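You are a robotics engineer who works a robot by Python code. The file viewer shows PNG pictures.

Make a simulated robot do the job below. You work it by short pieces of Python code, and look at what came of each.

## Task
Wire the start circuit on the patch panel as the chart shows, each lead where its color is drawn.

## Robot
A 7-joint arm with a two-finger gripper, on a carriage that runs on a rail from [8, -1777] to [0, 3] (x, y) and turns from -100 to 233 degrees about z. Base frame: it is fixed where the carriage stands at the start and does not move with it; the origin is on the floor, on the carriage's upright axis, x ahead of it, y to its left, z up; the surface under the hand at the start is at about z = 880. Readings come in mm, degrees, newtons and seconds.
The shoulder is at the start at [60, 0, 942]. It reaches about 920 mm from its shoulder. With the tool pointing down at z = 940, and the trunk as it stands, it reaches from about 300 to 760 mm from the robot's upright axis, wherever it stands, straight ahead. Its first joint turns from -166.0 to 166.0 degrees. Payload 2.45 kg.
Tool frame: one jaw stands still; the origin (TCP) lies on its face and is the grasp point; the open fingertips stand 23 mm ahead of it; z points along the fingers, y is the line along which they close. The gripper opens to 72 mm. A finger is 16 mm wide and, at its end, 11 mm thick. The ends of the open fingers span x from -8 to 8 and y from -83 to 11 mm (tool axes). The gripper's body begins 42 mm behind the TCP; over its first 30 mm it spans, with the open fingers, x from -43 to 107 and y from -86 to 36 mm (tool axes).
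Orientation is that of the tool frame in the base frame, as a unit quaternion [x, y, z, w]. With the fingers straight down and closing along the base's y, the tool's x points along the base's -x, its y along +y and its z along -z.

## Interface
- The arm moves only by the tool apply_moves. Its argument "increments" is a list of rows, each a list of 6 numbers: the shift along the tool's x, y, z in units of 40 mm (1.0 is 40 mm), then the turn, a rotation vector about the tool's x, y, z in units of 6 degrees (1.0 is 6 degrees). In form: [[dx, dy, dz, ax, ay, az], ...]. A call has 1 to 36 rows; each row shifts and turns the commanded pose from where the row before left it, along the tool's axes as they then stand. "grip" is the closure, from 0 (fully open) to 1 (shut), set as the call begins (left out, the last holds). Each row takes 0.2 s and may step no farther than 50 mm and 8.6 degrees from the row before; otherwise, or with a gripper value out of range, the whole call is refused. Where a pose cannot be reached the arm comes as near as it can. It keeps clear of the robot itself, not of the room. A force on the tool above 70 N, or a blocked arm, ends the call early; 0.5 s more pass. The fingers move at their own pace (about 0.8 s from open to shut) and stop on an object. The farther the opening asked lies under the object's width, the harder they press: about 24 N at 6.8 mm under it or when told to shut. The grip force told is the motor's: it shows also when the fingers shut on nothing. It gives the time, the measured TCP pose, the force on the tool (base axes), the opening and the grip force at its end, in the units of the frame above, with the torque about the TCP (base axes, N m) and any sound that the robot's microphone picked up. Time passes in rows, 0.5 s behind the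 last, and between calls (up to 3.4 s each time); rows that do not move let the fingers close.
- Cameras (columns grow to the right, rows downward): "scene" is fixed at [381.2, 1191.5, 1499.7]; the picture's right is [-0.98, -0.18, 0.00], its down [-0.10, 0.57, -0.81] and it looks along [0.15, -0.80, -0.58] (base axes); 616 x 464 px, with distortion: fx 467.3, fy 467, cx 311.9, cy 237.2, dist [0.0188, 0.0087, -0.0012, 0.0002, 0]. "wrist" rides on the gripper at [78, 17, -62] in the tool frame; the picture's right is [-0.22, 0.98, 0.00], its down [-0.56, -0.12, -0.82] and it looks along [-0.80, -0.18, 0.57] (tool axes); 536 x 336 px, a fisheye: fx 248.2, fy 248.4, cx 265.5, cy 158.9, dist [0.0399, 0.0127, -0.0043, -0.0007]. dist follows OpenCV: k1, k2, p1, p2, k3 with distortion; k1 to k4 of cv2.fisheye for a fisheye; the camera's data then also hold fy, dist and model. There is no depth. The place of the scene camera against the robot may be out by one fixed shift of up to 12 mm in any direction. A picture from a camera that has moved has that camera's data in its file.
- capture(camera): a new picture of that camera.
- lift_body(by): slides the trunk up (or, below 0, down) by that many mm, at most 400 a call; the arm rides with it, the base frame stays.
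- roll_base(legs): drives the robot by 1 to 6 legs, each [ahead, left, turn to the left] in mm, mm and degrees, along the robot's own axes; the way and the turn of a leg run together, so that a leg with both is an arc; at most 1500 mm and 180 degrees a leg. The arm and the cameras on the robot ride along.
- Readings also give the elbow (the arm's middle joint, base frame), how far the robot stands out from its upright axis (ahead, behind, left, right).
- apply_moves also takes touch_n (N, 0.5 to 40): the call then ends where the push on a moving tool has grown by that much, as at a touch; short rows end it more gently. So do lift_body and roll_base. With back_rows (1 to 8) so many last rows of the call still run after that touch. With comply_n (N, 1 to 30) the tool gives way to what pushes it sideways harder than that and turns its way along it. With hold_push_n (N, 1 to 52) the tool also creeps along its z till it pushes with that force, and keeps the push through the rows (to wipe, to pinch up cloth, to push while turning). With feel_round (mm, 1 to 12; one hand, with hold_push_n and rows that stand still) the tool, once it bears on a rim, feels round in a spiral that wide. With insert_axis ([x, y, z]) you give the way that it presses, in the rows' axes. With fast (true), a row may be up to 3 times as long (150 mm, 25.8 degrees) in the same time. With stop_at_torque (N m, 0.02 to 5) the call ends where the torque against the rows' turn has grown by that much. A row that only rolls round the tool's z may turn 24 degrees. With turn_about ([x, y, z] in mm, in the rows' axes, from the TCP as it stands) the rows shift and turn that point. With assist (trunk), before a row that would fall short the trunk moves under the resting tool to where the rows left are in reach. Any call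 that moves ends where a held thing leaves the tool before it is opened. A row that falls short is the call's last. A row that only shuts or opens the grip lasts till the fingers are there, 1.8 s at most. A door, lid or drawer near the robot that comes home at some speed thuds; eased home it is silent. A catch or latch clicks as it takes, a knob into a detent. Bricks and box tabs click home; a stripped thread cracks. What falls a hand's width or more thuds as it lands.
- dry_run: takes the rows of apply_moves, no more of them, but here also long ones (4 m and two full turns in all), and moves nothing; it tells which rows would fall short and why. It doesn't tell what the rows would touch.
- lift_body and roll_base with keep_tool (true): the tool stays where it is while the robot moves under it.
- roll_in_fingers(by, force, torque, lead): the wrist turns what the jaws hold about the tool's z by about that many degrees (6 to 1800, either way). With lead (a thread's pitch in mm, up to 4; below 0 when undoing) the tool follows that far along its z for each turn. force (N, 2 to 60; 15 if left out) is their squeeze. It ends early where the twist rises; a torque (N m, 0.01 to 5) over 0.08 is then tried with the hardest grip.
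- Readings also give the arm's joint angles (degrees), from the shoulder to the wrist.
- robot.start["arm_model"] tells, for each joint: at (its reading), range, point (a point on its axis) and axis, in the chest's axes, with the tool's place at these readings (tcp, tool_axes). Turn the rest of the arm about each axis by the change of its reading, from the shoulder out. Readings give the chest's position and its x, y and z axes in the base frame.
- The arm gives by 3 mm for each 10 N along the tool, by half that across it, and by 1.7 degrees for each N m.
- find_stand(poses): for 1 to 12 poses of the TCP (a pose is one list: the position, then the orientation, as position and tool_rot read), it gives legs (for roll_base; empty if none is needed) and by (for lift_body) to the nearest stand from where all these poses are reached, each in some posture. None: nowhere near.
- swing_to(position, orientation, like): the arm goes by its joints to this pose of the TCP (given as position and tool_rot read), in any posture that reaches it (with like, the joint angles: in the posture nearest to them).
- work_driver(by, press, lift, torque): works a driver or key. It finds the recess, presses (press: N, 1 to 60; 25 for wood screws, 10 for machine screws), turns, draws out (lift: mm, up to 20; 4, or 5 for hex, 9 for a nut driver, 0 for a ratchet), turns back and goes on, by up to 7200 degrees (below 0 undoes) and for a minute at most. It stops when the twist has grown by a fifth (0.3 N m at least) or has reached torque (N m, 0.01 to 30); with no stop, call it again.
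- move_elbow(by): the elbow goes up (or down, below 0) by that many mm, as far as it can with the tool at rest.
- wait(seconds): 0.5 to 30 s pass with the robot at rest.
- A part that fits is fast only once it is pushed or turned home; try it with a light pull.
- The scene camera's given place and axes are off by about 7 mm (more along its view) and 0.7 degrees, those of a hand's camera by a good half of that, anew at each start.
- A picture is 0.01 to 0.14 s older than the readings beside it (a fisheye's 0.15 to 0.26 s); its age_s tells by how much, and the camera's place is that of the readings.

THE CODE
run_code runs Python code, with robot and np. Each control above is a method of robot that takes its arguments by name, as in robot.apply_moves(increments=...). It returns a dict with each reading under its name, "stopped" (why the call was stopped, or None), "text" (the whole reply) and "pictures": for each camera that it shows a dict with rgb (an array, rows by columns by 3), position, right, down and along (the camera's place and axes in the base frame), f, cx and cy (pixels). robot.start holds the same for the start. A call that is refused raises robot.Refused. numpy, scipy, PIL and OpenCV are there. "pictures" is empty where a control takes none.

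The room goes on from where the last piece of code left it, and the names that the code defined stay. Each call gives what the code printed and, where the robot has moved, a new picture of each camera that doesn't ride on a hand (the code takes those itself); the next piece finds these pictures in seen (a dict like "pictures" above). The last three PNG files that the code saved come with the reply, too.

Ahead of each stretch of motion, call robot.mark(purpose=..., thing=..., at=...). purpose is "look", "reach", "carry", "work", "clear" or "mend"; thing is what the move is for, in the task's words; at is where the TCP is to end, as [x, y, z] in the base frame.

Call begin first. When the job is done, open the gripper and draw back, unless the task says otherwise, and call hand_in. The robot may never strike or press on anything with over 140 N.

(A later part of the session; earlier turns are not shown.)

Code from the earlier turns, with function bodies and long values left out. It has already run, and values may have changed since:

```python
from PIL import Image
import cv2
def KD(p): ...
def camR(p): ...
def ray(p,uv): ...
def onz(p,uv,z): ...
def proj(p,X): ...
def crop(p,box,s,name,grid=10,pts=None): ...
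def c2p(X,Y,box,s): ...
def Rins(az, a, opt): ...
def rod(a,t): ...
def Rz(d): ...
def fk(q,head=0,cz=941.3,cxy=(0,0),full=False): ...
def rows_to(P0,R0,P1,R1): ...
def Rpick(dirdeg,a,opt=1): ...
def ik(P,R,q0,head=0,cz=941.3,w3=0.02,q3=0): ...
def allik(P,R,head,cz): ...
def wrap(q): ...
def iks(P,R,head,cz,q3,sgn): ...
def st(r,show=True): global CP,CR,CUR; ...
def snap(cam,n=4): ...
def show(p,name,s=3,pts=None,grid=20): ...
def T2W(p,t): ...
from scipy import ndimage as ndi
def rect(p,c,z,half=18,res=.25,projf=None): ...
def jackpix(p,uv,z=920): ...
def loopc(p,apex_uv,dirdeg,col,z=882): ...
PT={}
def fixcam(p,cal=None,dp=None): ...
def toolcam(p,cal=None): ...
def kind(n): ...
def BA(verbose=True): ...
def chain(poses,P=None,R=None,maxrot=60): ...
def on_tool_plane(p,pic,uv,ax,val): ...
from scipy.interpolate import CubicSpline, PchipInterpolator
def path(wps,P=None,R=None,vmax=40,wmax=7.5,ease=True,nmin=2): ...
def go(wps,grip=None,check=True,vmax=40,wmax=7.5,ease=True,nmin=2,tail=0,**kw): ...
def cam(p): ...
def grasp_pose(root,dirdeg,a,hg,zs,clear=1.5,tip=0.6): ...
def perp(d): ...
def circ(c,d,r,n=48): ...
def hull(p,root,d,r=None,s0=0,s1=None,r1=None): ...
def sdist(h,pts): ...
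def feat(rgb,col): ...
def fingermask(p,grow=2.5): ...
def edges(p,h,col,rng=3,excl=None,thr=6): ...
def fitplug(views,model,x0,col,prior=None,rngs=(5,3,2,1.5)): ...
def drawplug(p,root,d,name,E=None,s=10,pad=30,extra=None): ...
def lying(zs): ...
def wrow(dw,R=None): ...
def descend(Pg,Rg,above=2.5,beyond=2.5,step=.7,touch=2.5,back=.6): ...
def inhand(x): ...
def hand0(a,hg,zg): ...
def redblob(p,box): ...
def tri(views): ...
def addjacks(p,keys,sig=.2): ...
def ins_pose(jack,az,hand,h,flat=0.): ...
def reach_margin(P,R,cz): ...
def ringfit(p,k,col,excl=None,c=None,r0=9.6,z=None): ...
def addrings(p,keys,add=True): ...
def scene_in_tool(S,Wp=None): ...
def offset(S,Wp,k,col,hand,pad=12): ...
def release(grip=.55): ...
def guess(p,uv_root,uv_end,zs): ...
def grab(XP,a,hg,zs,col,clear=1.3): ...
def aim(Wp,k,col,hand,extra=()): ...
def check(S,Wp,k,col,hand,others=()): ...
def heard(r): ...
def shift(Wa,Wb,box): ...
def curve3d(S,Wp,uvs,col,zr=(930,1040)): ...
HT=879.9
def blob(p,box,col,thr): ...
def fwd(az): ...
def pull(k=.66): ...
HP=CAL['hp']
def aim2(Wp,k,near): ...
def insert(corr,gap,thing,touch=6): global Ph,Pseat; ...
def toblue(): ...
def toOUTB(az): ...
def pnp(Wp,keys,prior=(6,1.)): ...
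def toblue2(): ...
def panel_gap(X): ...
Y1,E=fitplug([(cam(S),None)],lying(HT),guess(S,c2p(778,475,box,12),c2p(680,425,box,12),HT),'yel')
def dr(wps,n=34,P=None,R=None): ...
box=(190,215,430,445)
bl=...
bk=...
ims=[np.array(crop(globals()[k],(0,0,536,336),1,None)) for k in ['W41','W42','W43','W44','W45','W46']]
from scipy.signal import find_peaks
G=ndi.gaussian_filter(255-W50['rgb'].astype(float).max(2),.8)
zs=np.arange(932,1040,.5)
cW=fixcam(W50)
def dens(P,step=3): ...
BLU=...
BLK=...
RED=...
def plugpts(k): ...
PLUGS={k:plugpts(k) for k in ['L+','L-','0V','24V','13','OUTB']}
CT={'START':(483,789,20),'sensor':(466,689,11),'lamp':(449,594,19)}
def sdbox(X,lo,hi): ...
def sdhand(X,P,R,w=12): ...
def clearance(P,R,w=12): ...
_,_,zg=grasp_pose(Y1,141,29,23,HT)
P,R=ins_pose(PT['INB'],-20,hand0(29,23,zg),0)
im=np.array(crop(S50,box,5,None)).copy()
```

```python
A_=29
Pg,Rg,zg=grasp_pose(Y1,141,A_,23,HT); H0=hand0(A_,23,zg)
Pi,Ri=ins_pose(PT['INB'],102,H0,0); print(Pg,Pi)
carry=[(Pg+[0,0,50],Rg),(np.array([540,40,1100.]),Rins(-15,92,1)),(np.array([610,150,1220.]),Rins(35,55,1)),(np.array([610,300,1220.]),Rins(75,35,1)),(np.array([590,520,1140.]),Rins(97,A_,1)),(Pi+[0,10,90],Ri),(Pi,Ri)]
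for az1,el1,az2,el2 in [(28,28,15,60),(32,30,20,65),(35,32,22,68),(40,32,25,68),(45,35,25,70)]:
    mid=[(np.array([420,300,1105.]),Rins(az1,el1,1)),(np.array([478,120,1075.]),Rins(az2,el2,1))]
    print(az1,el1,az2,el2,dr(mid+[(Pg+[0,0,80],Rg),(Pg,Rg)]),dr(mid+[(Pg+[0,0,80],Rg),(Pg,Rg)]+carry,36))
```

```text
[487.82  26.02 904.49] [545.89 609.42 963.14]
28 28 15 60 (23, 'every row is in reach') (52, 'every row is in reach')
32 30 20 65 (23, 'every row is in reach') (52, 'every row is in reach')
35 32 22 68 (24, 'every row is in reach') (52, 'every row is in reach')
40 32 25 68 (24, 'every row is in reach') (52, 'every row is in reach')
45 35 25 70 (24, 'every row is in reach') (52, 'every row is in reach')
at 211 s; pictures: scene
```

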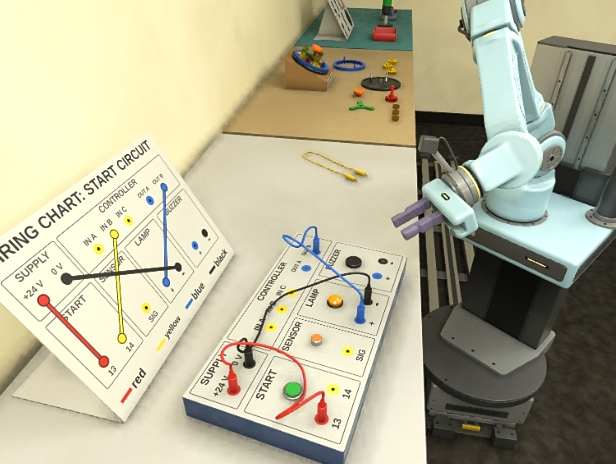

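```python
THING='yellow lead'
robot.mark(purpose='reach',thing='yellow lead, first plug',at=[float(v) for v in Pg])
mid=[(np.array([420,300,1105.]),Rins(35,32,1)),(np.array([478,120,1070.]),Rins(22,68,1))]
r=go(mid+[(Pg+[0,0,75],Rg),(Pg+[0,0,22],Rg)],vmax=45,wmax=8,grip=.66)
W51=snap('wrist',4); S51=snap('scene',4)
XP,E=fitplug([(cam(W51),fingermask(W51))],lying(HT),[Y1[0],Y1[1],143],'yel',rngs=(10,6,3,2,1.5))
drawplug(cam(W51),*lying(HT)(XP),'b.png',E[0]); show(W51,'a.png',2)
```

```text
stopped None | P [487.1  24.  927.8] F [-0.3, -0.4, 0.1] M [0.03, -0.02, -0.01] w 24.6 0.0 
 q [49.6, 39.8, -18.3, 100.2, 0.9, 84.2, 167.1] base [-1.2, 3.1, 53.7] chest [0.2, -1.1, 1011.5] t 217.1
 rows 24 err [-0.72 -2.02  1.31] [-0.08  0.04 -0.09]
fit [461.35  52.99 142.49] r 6.25 sd [0.1  0.08 0.18 0.03] n [108] rms px 0.37
at 217 s; pictures: scene, b.png, a.png
```

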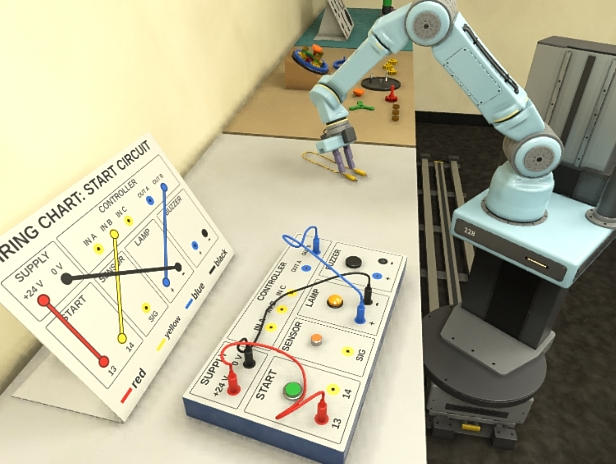

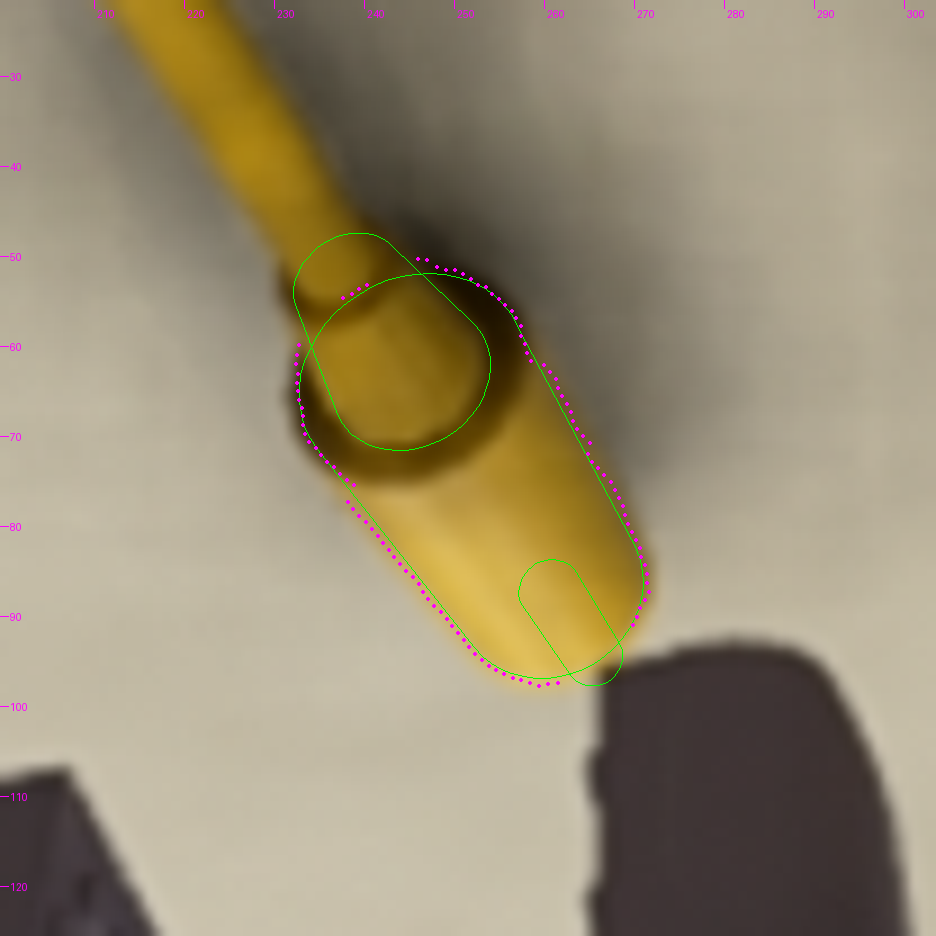

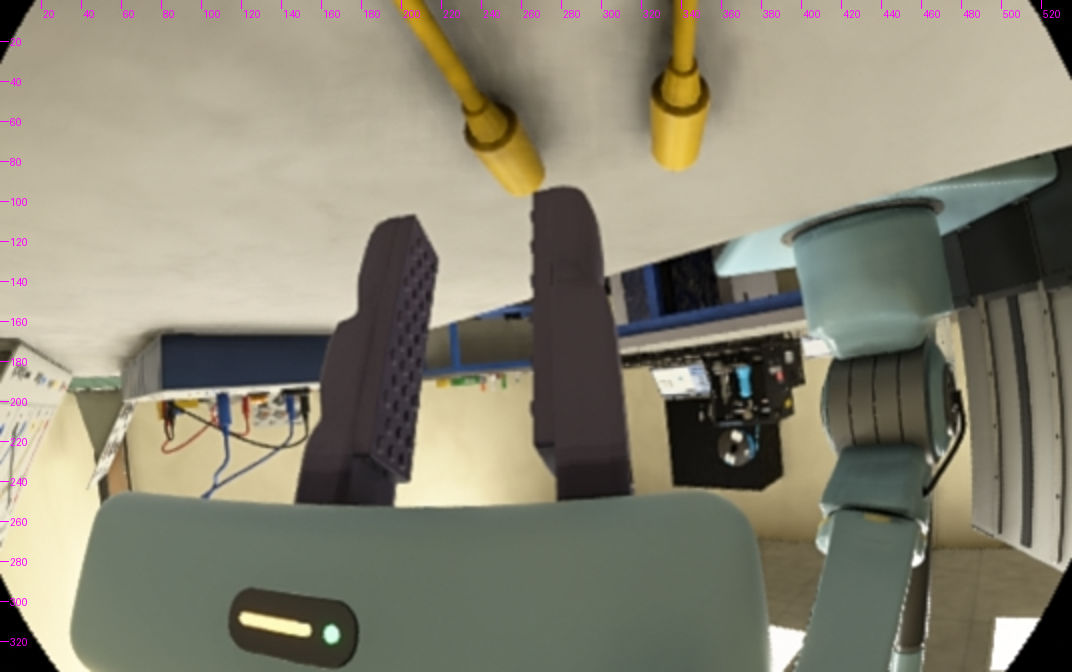

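```python
XP2,E=fitplug([(cam(W51),fingermask(W51)),(cam(S50),None)],lying(HT),XP,'yel')
x4,E=fitplug([(cam(W51),fingermask(W51))],lambda x:lying(HT+x[3])(x),list(XP)+[0],'yel',prior=[5,5,5,1.5])
Pg,Rg,zg=grasp_pose(XP,XP[2],A_,23,HT); print(Pg)
pre=[(Pg,Rg),(Pg+[0,0,50],Rg)]
for c_ in ([(np.array([540,40,1100.]),Rins(-15,92,1)),(np.array([610,150,1220.]),Rins(35,55,1))],
           [(np.array([540,40,1100.]),Rins(-25,80,1)),(np.array([610,150,1220.]),Rins(15,35,1))],
           [(np.array([540,20,1100.]),Rins(-30,70,1)),(np.array([610,120,1220.]),Rins(0,25,1))]):
    print(dr(pre+c_+[(np.array([610,300,1220.]),Rins(75,35,1)),(np.array([590,520,1140.]),Rins(97,A_,1)),(Pi+[0,10,90],Ri),(Pi,Ri)],36))
    for P,R in c_:
        for sgn in (1,-1):
            for q3 in (-40,-18,20):
                q,e=iks(P,R,53.7,1011,q3,sgn)
                if q is not None: print('   ',sgn,q3,q.round(),end='')
            print()
```

```text
fit [461.33  53.   142.54] r 6.24 sd [0.1  0.08 0.18 0.03] n [107, 20] rms px 0.39
fit [462.03  52.14 142.55   0.58] r 6.18 sd [0.75 0.9  0.18 0.61 0.09] n [107] rms px 0.36
[483.21  26.76 904.49]
(31, 'every row is in reach')
    1 -40 [ 28.  28. -40.  89.  -7.  86. 153.]    1 -18 [ 42.  24. -18.  89. -16.  83. 163.]    1 20 [ 69.  24.  20.  89. -32.  83. 177.]
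    -1 -40 [  28.   28.  -40.   89. -137.  -86.   23.]    -1 -18 [  42.   24.  -18.   89. -148.  -83.   31.]    -1 20 [  69.   24.   20.   89. -164.  -83.   45.]
    1 -40 [ 21.  22. -40.  81.  23.  68. 109.]    1 -18 [ 36.  19. -18.  81.  13.  63. 118.]    1 20 [ 63.  19.  20.  81.  -4.  58. 132.]
    -1 -40 [  21.   22.  -40.   81. -120.  -68.  -34.]    -1 -18 [  36.   19.  -18.   81. -133.  -63.  -28.]    -1 20 [  63.   19.   20.   81. -153.  -58.  -17.]
(33, 'every row is in reach')
    1 -40 [ 24.  23. -40.  97.  -5.  66. 174.]    1 -18 [  39.   19.  -18.   97.  -15.   65. -176.]    1 20 [  68.   20.   20.   97.  -32.   67. -163.]
    -1 -40 [  24.   23.  -40.   97. -148.  -66.   30.]    -1 -18 [  39.   19.  -18.   97. -160.  -65.   39.]    -1 20 [  68.   20.   20.   97. -176.  -67.   54.]
    1 -40 [ 13.  14. -40.  99.  43.  25. 126.]    1 -18 [ 30.  12. -18.  99.  29.  20. 140.]    1 20 [ 62.  12.  20.  99.  -2.  17. 168.]
    -1 -40 [  13.   14.  -40.   99. -124.  -25.  -42.]    -1 -18 [  30.   12.  -18.   99. -141.  -20.  -30.]    -1 20 [  62.   12.   20.   99. -173.  -17.   -4.]
(35, 'every row is in reach')
    1 -40 [  22.   19.  -40.  103.   -8.   51. -172.]    1 -18 [  39.   16.  -18.  103.  -20.   51. -162.]    1 20 [  69.   17.   20.  103.  -37.   55. -148.]
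    -1 -40 [  22.   19.  -40.  103. -161.  -51.   35.]    -1 -18 [  39.   16.  -18.  103. -173.  -51.   46.]    -1 20 [ 69.  17.  20. 103. 172. -55.  61.]
    1 -40 [  10.   12.  -40.  106. -109.    1.  -62.]    1 -18 [ 28.  10. -18. 106. -95.   7. -82.]    1 20 [ 61.  11.  20. 106. -98.  15. -87.]
    -1 -40 [ 10.  12. -40. 106.  69.  -1. 120.]    -1 -18 [ 28.  10. -18. 106.  88.  -7. 102.]    -1 20 [ 61.  11.  20. 106.  89. -15. 100.]
at 217 s; pictures: scene
```

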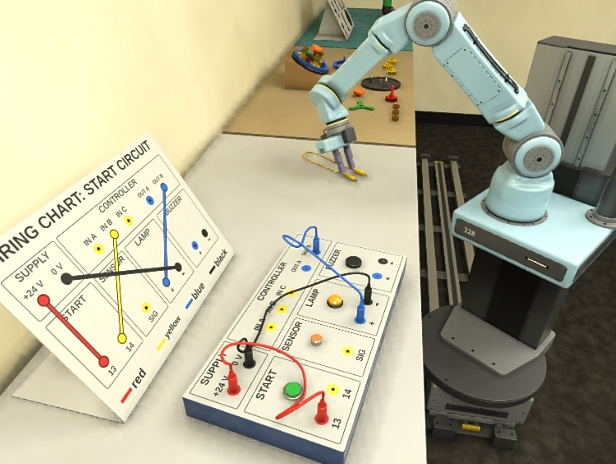

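```python
XP=np.array([461.8,52.4,142.5])
HAND=grab(XP,A_,23,HT,'yel',clear=1.7); print(HAND)
```

```text
stopped stopped in row 11: the force on the tool changed by as much as was asked; the commanded pose now lies on the row's line, as far along as the tool got | P [486.1  25.3 904.8] F [-0.6, 0.1, 0.2] M [-0.02, 0.02, -0.03] w 24.6 0.0 
 q [42.1, 44.3, -29.0, 100.9, 7.5, 85.0, 158.5] base [-1.2, 3.1, 53.7] chest [0.2, -0.9, 1011.4] t 220.1
  rel [ 2.56 -0.72  0.31]
stopped None | P [486.1  25.3 904.8] F [-0.5, -0.1, -0.4] M [0.04, 0.0, -0.02] w 11.3 23.3 
 q [42.1, 44.3, -29.0, 100.9, 7.5, 85.0, 158.5] base [-1.2, 3.1, 53.7] chest [0.2, -0.9, 1011.4] t 221.2
planned [-20.12  32.41  29.    -5.7 ]
fit [-19.98  31.47  29.58  -5.91] r 6.36 sd [0.74 0.77 0.57 0.25 0.13] n [31] rms px 0.14
[-19.98  31.47  29.58  -5.91]
at 221 s; pictures: scene, a.png
```

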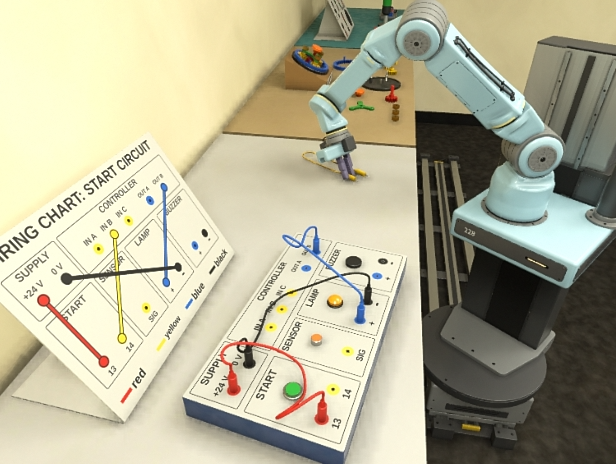

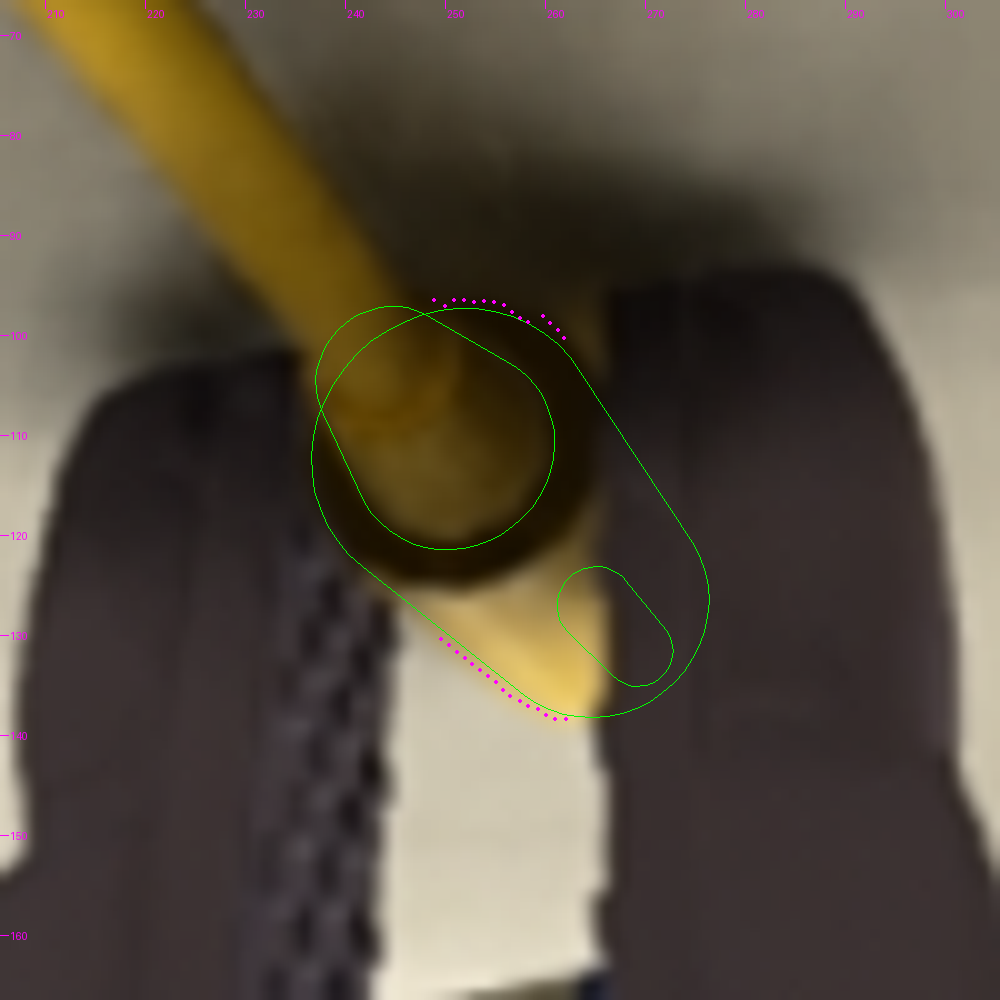

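```python
HAND0=HAND.copy()
Pi,Ri=ins_pose(PT['INB'],102,HAND,0)
robot.mark(purpose='carry',thing='yellow lead to IN B',at=[float(v) for v in Pi])
r=go([(CP+[0,0,45],CR),(np.array([535,30,1090.]),Rins(-15,95,1)),(np.array([605,130,1215.]),Rins(35,55,1)),(np.array([615,290,1215.]),Rins(75,36,1))],vmax=30,wmax=7)
S52=snap('scene',4); W52=snap('wrist',3); crop(S52,(170,20,450,300),4,'a.png'); show(W52,'b.png',2)
```

```text
stopped None | P [ 616.4  291.6 1215.8] F [-1.0, 0.0, -0.7] M [-0.01, -0.01, -0.03] w 11.3 23.7 
 q [46.3, 28.3, 5.7, 73.4, 32.5, 71.6, 77.3] base [-1.2, 3.1, 53.7] chest [0.2, -0.9, 1011.2] t 226.5
 rows 24 err [1.4 1.6 0.8] [ 0.06  0.14 -0.15]
at 227 s; pictures: scene, a.png, b.png
```

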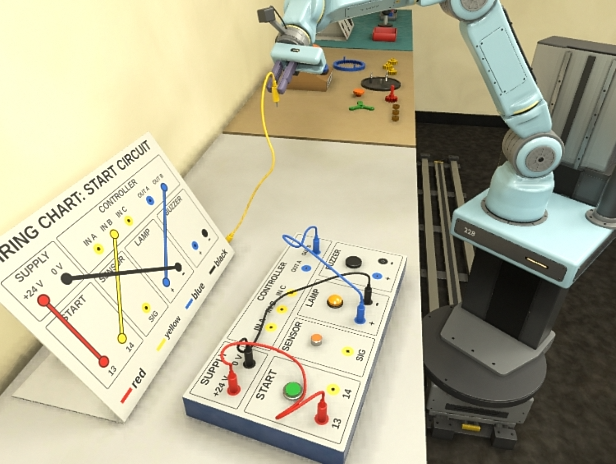

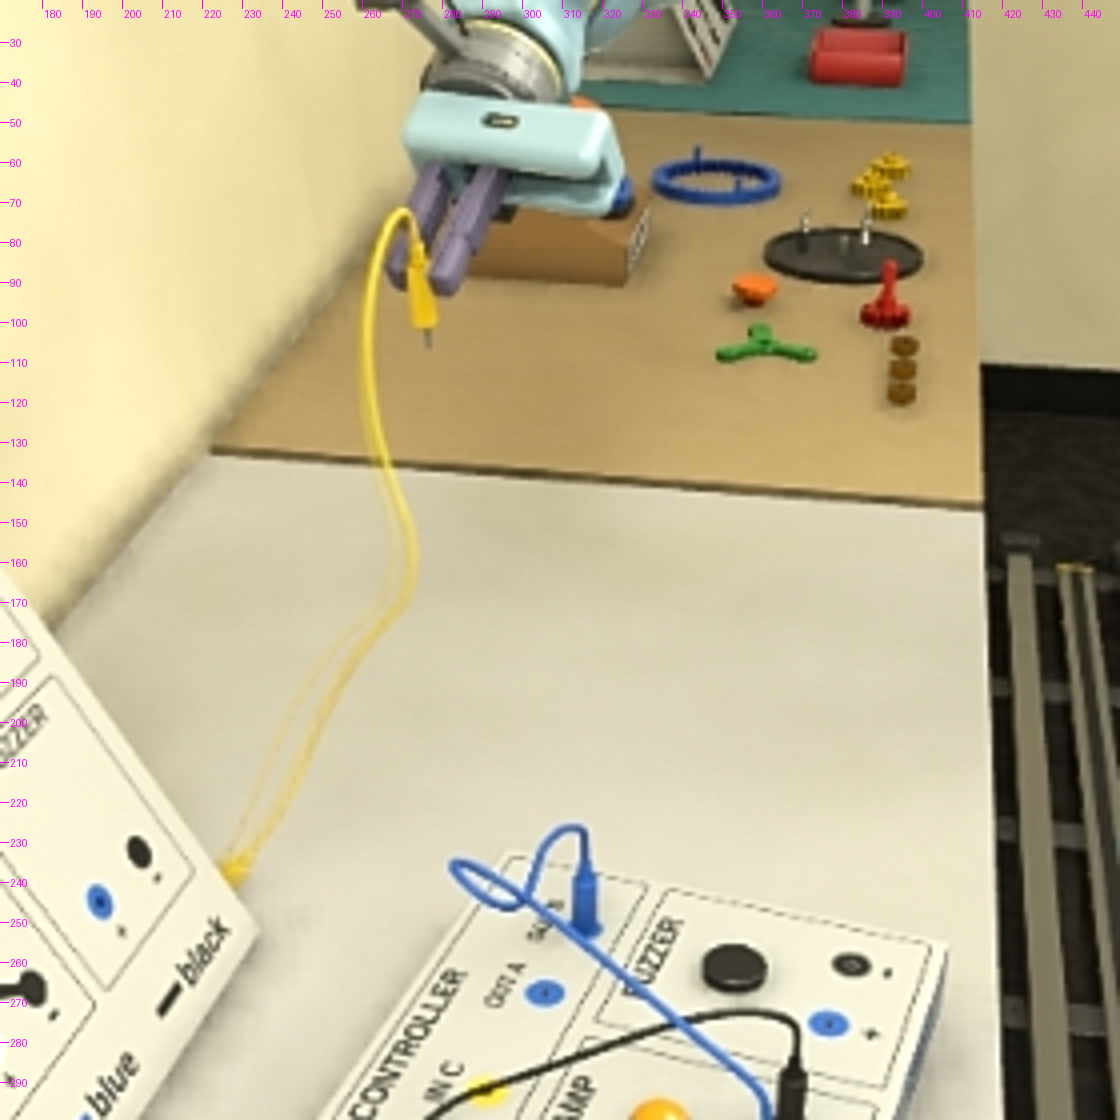

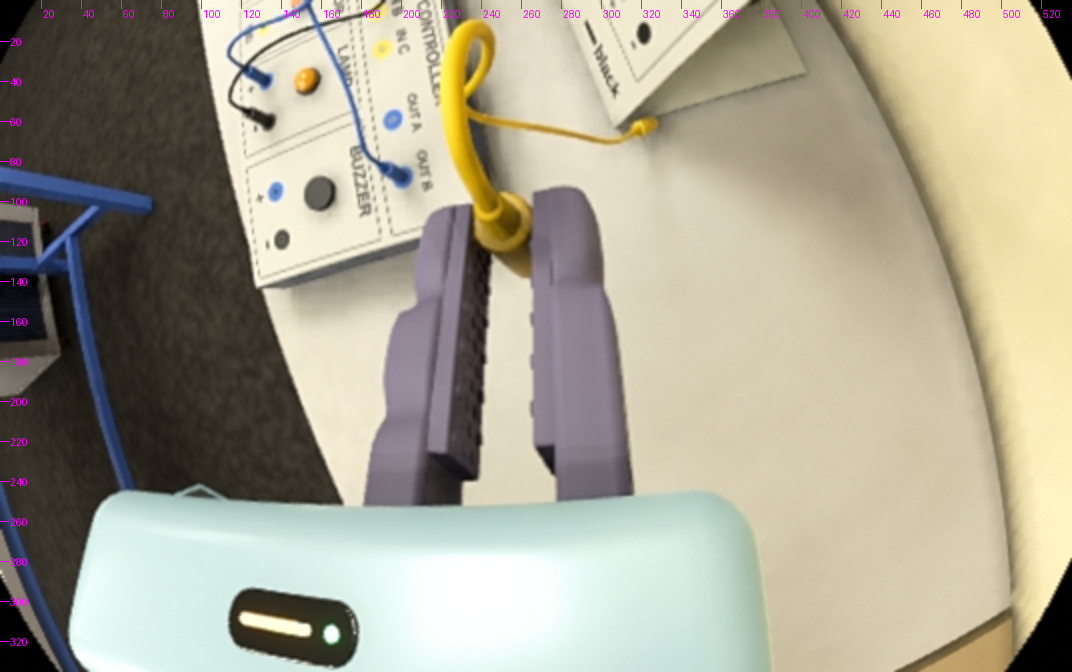

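```python
S53=snap('scene',3); W53=snap('wrist',3); crop(S53,(190,150,330,290),8,'a.png'); crop(W53,(220,0,420,110),8,'b.png')
print(onz(cam(W53),(322,62),HT+6),onz(cam(W53),(308,63),HT+2), PT['ccorner'])
A=np.hstack([np.array(crop(s,(100,120,260,300),4,None)) for s in (S50,S53)]); Image.fromarray(A).save('c.png')
print(shift(S50,S53,(100,160,210,300)))
```

```text
[713.19 421.75 885.9 ] [690.52 431.36 881.9 ] [687.39 429.04 882.33]
[0.06 0.03]
at 227 s; pictures: a.png, b.png, c.png
```

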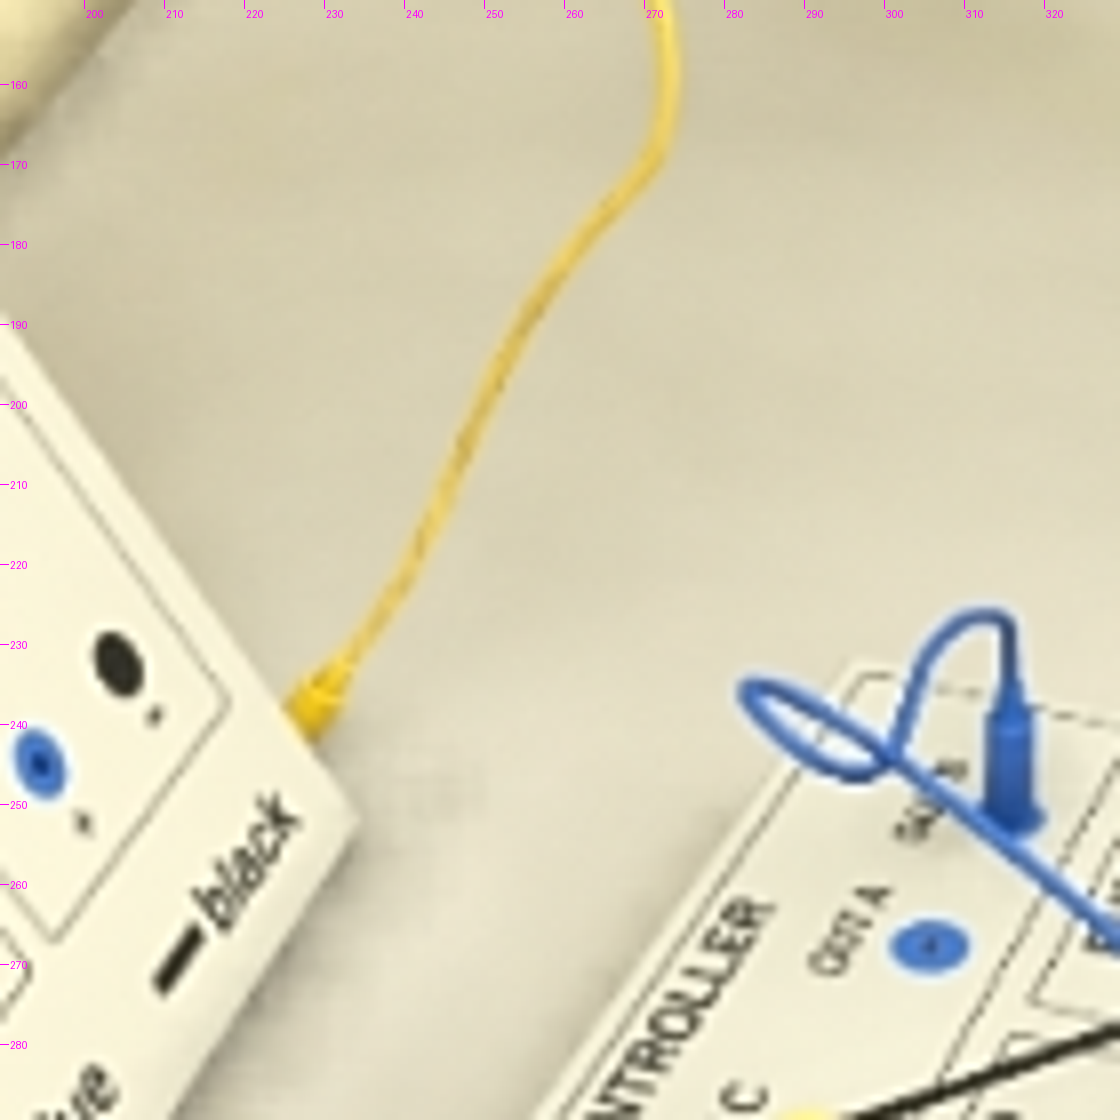

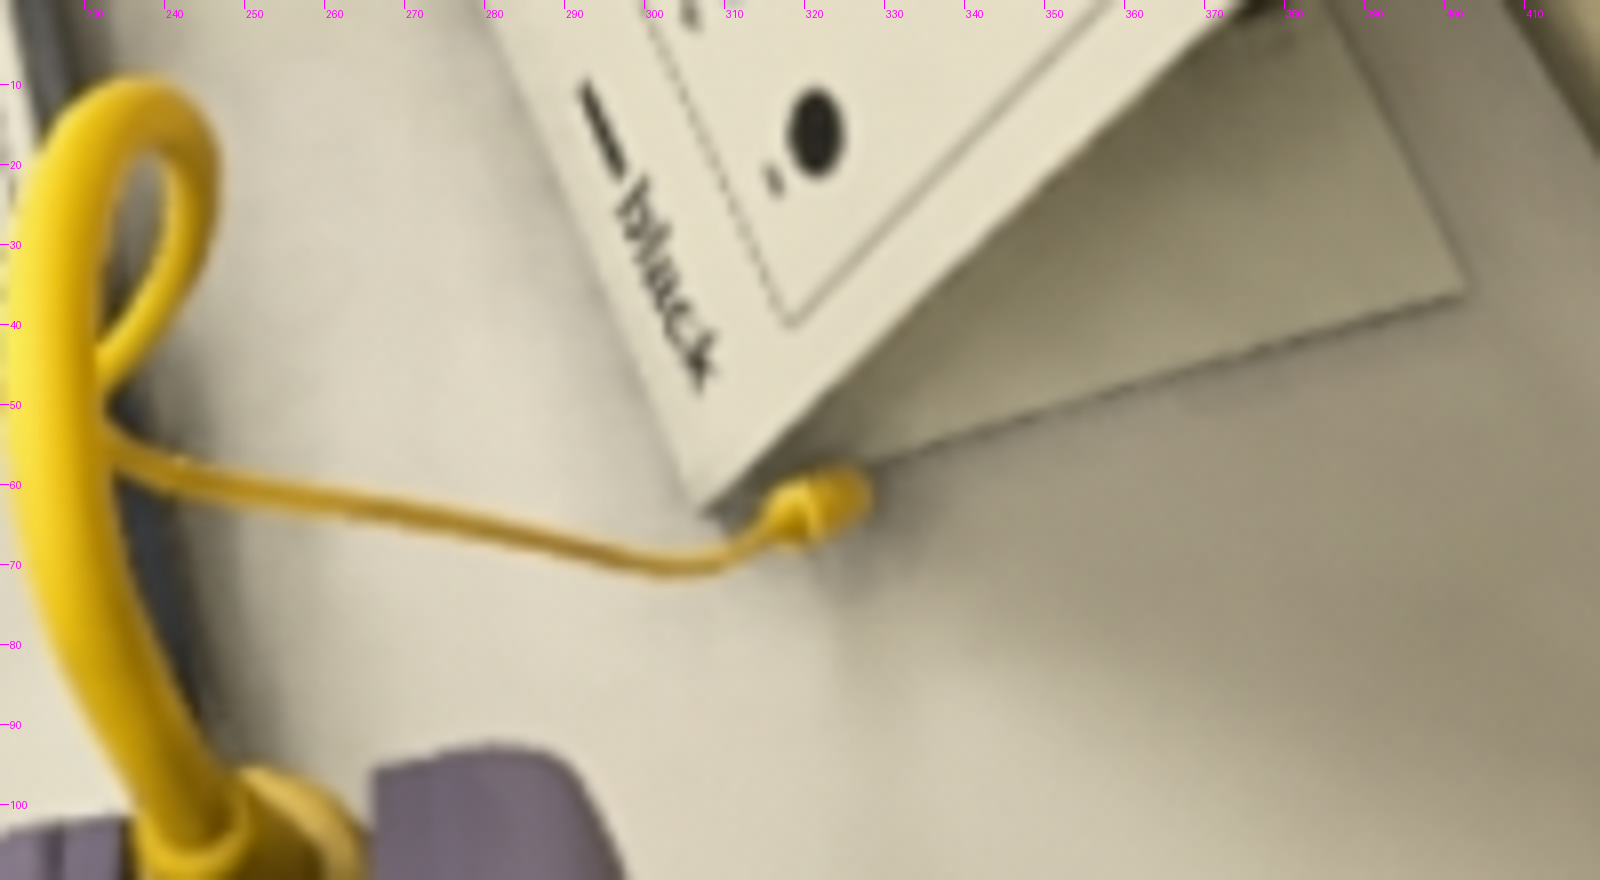

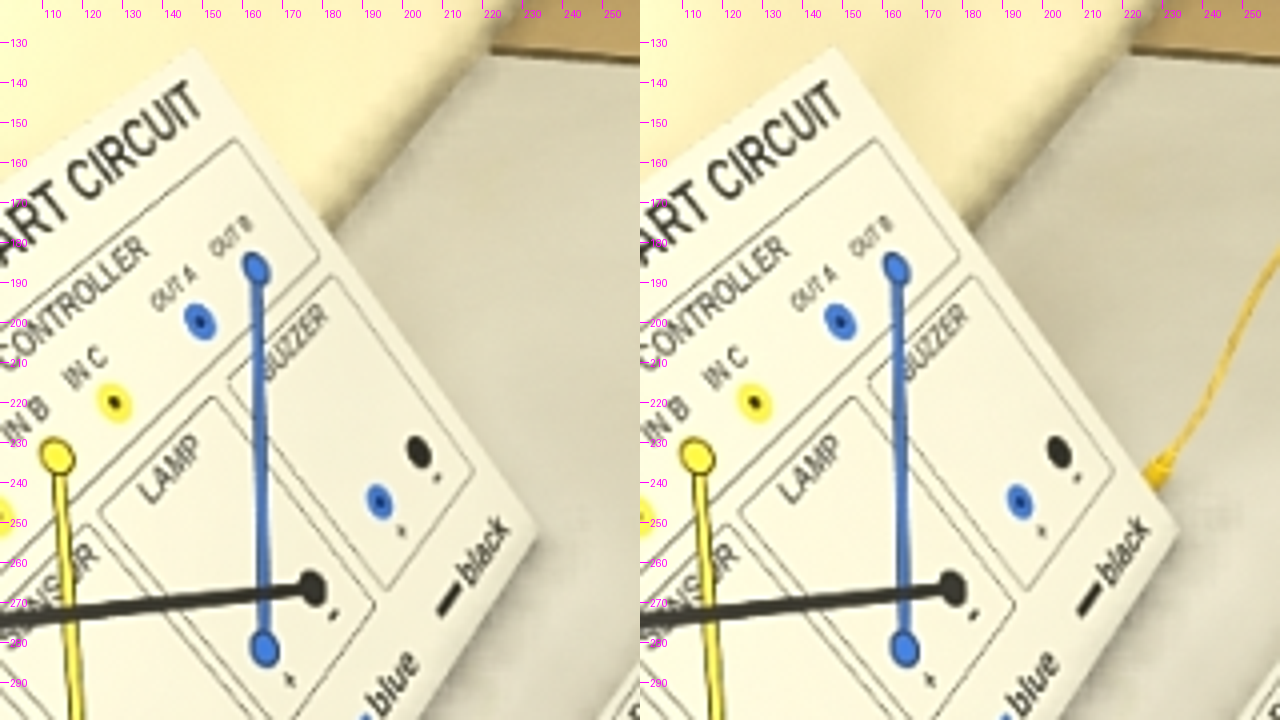

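```python
print(tri([(cam(S53),c2p(338,675,(190,150,330,290),8)),(cam(W53),c2p(765,528,(220,0,420,110),8))]))
def pl(x):
    az,el=np.radians(x[3:5]); return np.array(x[:3]),np.array([np.cos(az)*np.cos(el),np.sin(az)*np.cos(el),-np.sin(el)])
x,E=fitplug([(cam(W53),None)],pl,[716,424,893,20,45],'yel',prior=[5,5,3,30,30]); drawplug(cam(W53),*pl(x),'a.png',E[0])
uvs=[c2p(*p,(190,150,330,290),8) for p in [(370,630),(410,565),(445,490),(485,400),(530,315),(600,230),(650,170),(668,80)]]+[c2p(*p,(170,20,450,300),4) for p in [(385,460),(370,380),(370,290),(385,230)]]
curve3d(S53,W53,uvs,'yel',zr=(885,1290))
```

```text
[694.75 410.08 919.39]
fit [714.34 418.59 893.49  23.58  57.74] r 6.26 sd [0.81 1.03 3.02 2.61 1.79 0.27] n [35] rms px 0.4
[236. 228.] [[687.0, 405.0, 932.0]]
[241. 220.] [[677.0, 398.0, 950.0]]
[245. 211.] [[666.0, 394.0, 972.0]]
[250. 200.] [[654.0, 391.0, 998.0]]
[256. 189.] [[640.0, 392.0, 1026.0], [620.0, 458.0, 1064.0]]
[264. 178.] [[620.0, 396.0, 1054.0], [611.0, 425.0, 1070.0], [607.0, 438.0, 1078.0]]
[271. 171.] [[605.0, 399.0, 1074.0], [601.0, 415.0, 1082.0]]
[273. 160.] [[600.0, 399.0, 1098.0], [586.0, 451.0, 1124.0]]
[266. 134.] [[621.0, 363.0, 1132.0], [616.0, 383.0, 1141.0], [613.0, 392.0, 1145.0]]
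[262. 114.] [[751.0, -72.0, 1003.0], [632.0, 342.0, 1164.0], [625.0, 369.0, 1174.0], [622.0, 378.0, 1178.0]]
[262.  92.] [[712.0, 53.0, 1110.0], [635.0, 324.0, 1202.0], [627.0, 354.0, 1212.0]]
[266.  77.] [[627.0, 320.0, 1230.0], [625.0, 329.0, 1232.0], [623.0, 334.0, 1234.0]]
at 227 s; pictures: a.png
```

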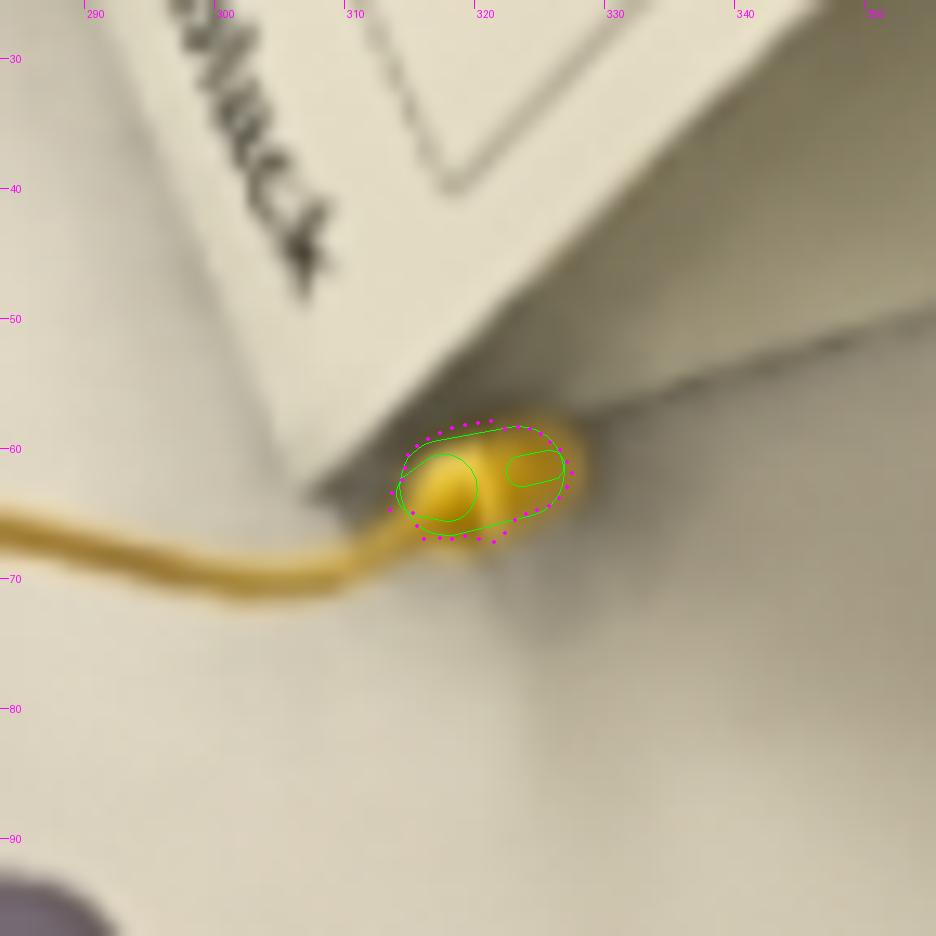

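```python
Pq=np.array([598,165,1296.])
robot.mark(purpose='mend',thing='yellow lead: draw the loose plug back from the chart',at=[float(v) for v in Pq])
r=go([(np.array([606,235,1258.]),Rins(77,34,1)),(Pq,Rins(80,32,1))],vmax=14,wmax=3,tail=2)
S54=snap('scene',1); W54=snap('wrist',1); crop(S54,(170,0,450,280),4,'a.png'); show(W54,'b.png',2)
```

```text
stopped None | P [ 596.4  166.3 1296. ] F [-0.5, 0.2, 0.0] M [-0.01, 0.03, -0.01] w 11.3 23.6 
 q [61.2, 26.0, 6.8, 64.9, 24.1, 99.5, 62.9] base [-1.2, 3.1, 53.7] chest [0.2, -0.9, 1011.2] t 230.3
 rows 15 err [-1.6  1.3  0. ] [-0.11 -0.05  0.41]
at 231 s; pictures: scene, a.png, b.png
```

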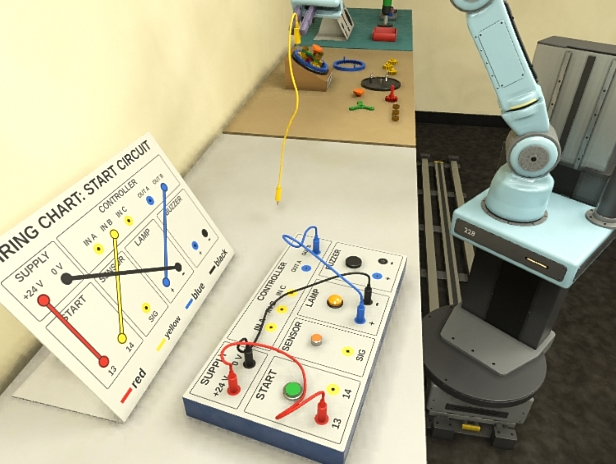

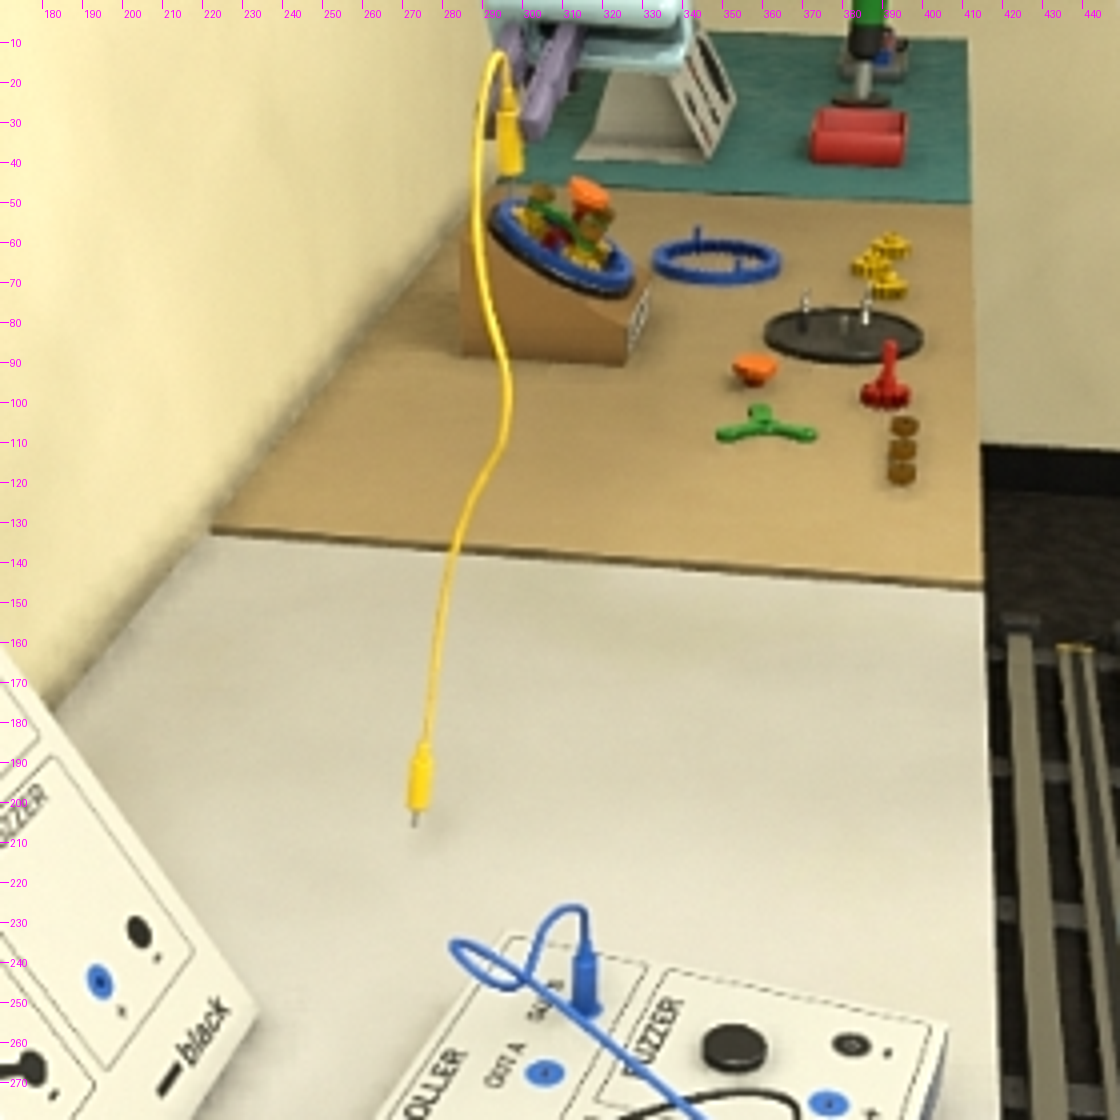

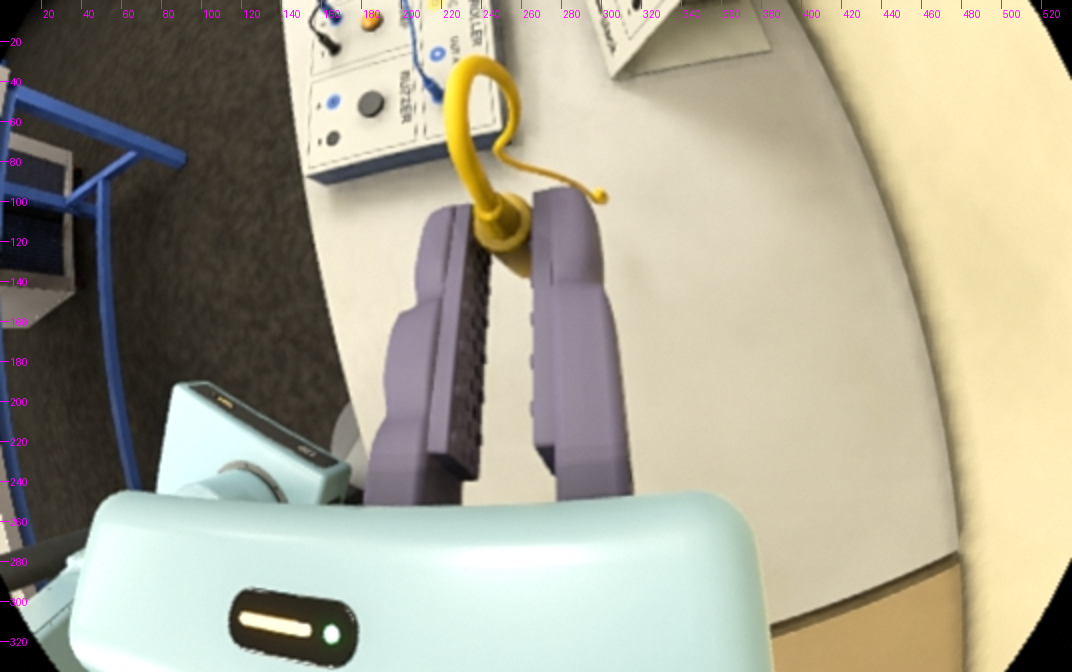

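```python
def yelblob(p,box):
    F=feat(p['rgb'],'yel')[box[1]:box[3],box[0]:box[2]]; F=ndi.gaussian_filter(F,1.2); m=np.clip(F-.7*F.max(),0,None); yy,xx=np.mgrid[:F.shape[0],:F.shape[1]]
    return np.array([(xx*m).sum()/m.sum()+box[0],(yy*m).sum()/m.sum()+box[1]])
for i in range(5):
    S55=snap('scene',1); W55=snap('wrist',1); a=yelblob(S55,(250,175,310,215)); b=yelblob(W55,(275,80,330,125)); print(a,b,tri([(cam(S55),a),(cam(W55),b)]))
crop(S55,(240,160,320,230),10,'a.png'); crop(W55,(230,50,350,130),10,'b.png')
```

```text
[286.44 188.91] [300.85 123.68] [614.14 238.34 943.42]
[286.44 188.9 ] [300.9  123.69] [614.19 238.29 943.43]
[286.44 188.93] [300.89 123.69] [614.18 238.31 943.36]
[286.44 188.94] [300.86 123.68] [614.16 238.34 943.35]
[286.44 188.92] [300.86 123.68] [614.15 238.33 943.41]
at 234 s; pictures: a.png, b.png
```

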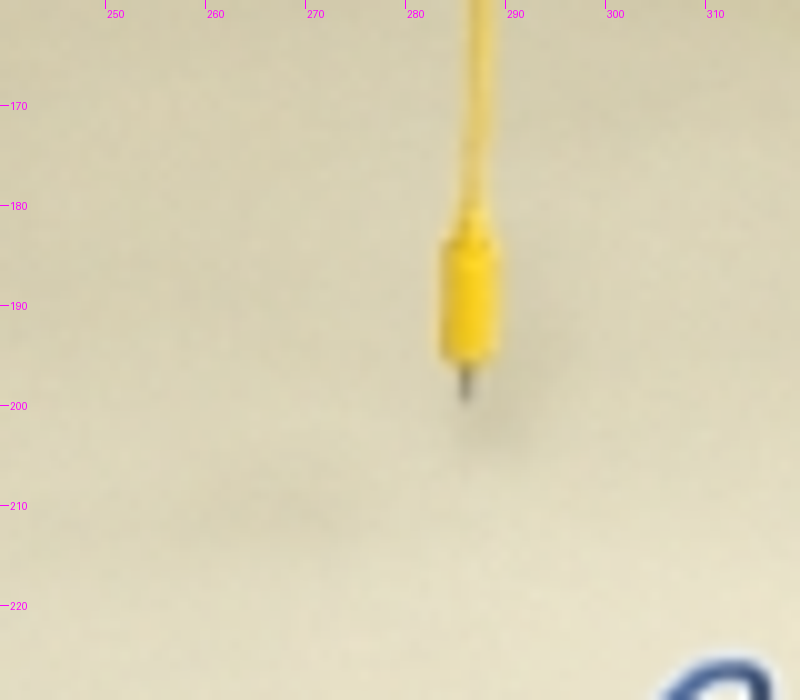

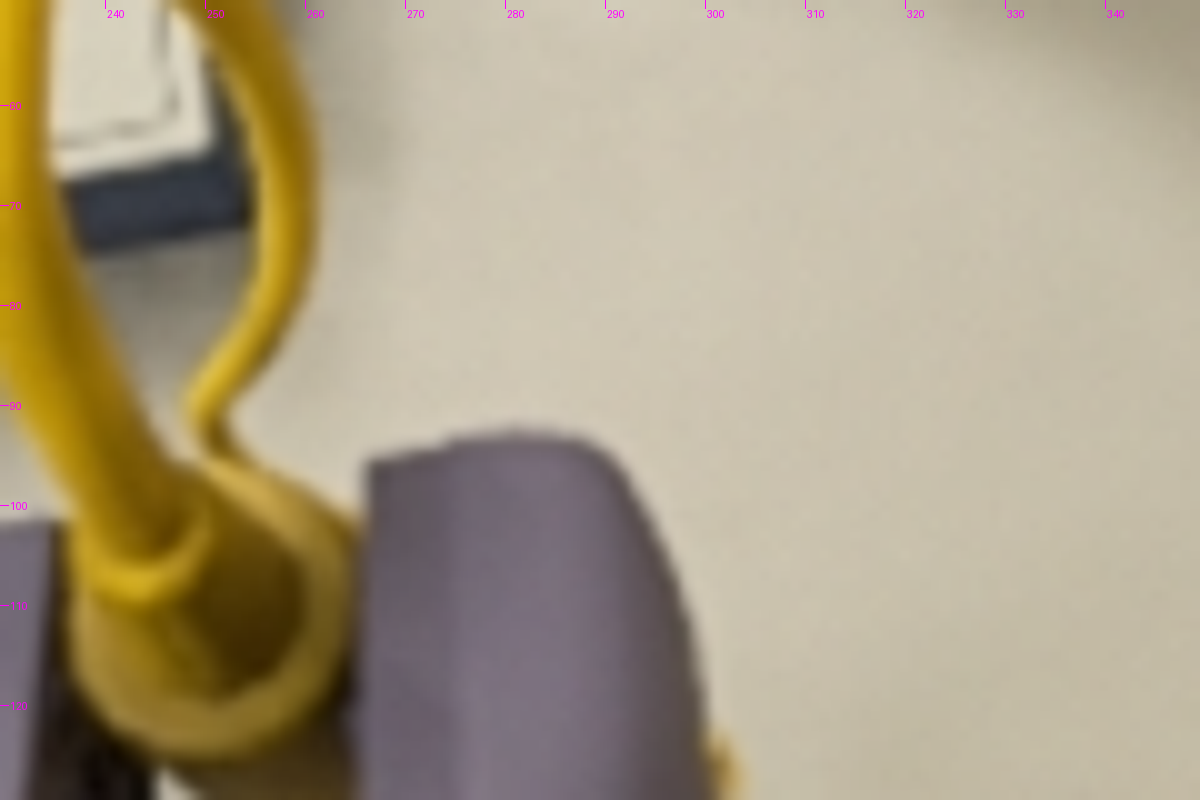

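```python
Pi,Ri=ins_pose(PT['INB'],94,HAND,0); print(Pi,clearance(Pi,Ri,24))
robot.mark(purpose='carry',thing='yellow lead to IN B',at=[float(v) for v in Pi])
r=go([(np.array([616,168,1262.]),Rins(80,32,1)),(np.array([604,262,1240.]),Rins(78,31,1)),(np.array([578,365,1188.]),Rins(78,30,1)),(np.array([552,462,1128.]),Rins(82,30,1)),(np.array([532,550,1095.]),Rins(88,HAND[2],1))],vmax=18,wmax=3,tail=1)
S56=snap('scene',1); W56=snap('wrist',1); crop(S56,(190,130,430,370),5,'a.png'); show(W56,'b.png',3)
```

```text
[543.57 609.38 962.74] {'blu': ('flange', -18), 'blk': ('fing', -8), 'lamp': ('body', 28)}
stopped None | P [ 533.   549.5 1094.4] F [0.6, -0.1, 0.6] M [-0.01, -0.02, 0.04] w 11.3 23.7 
 q [26.2, 40.9, 13.5, 76.2, 51.9, 46.9, 71.5] base [-1.2, 3.1, 53.7] chest [0.3, -0.8, 1011.2] t 240.3
 rows 29 err [ 1.  -0.5 -0.6] [-0.15 -0.02 -0.54]
at 241 s; pictures: scene, a.png, b.png
```

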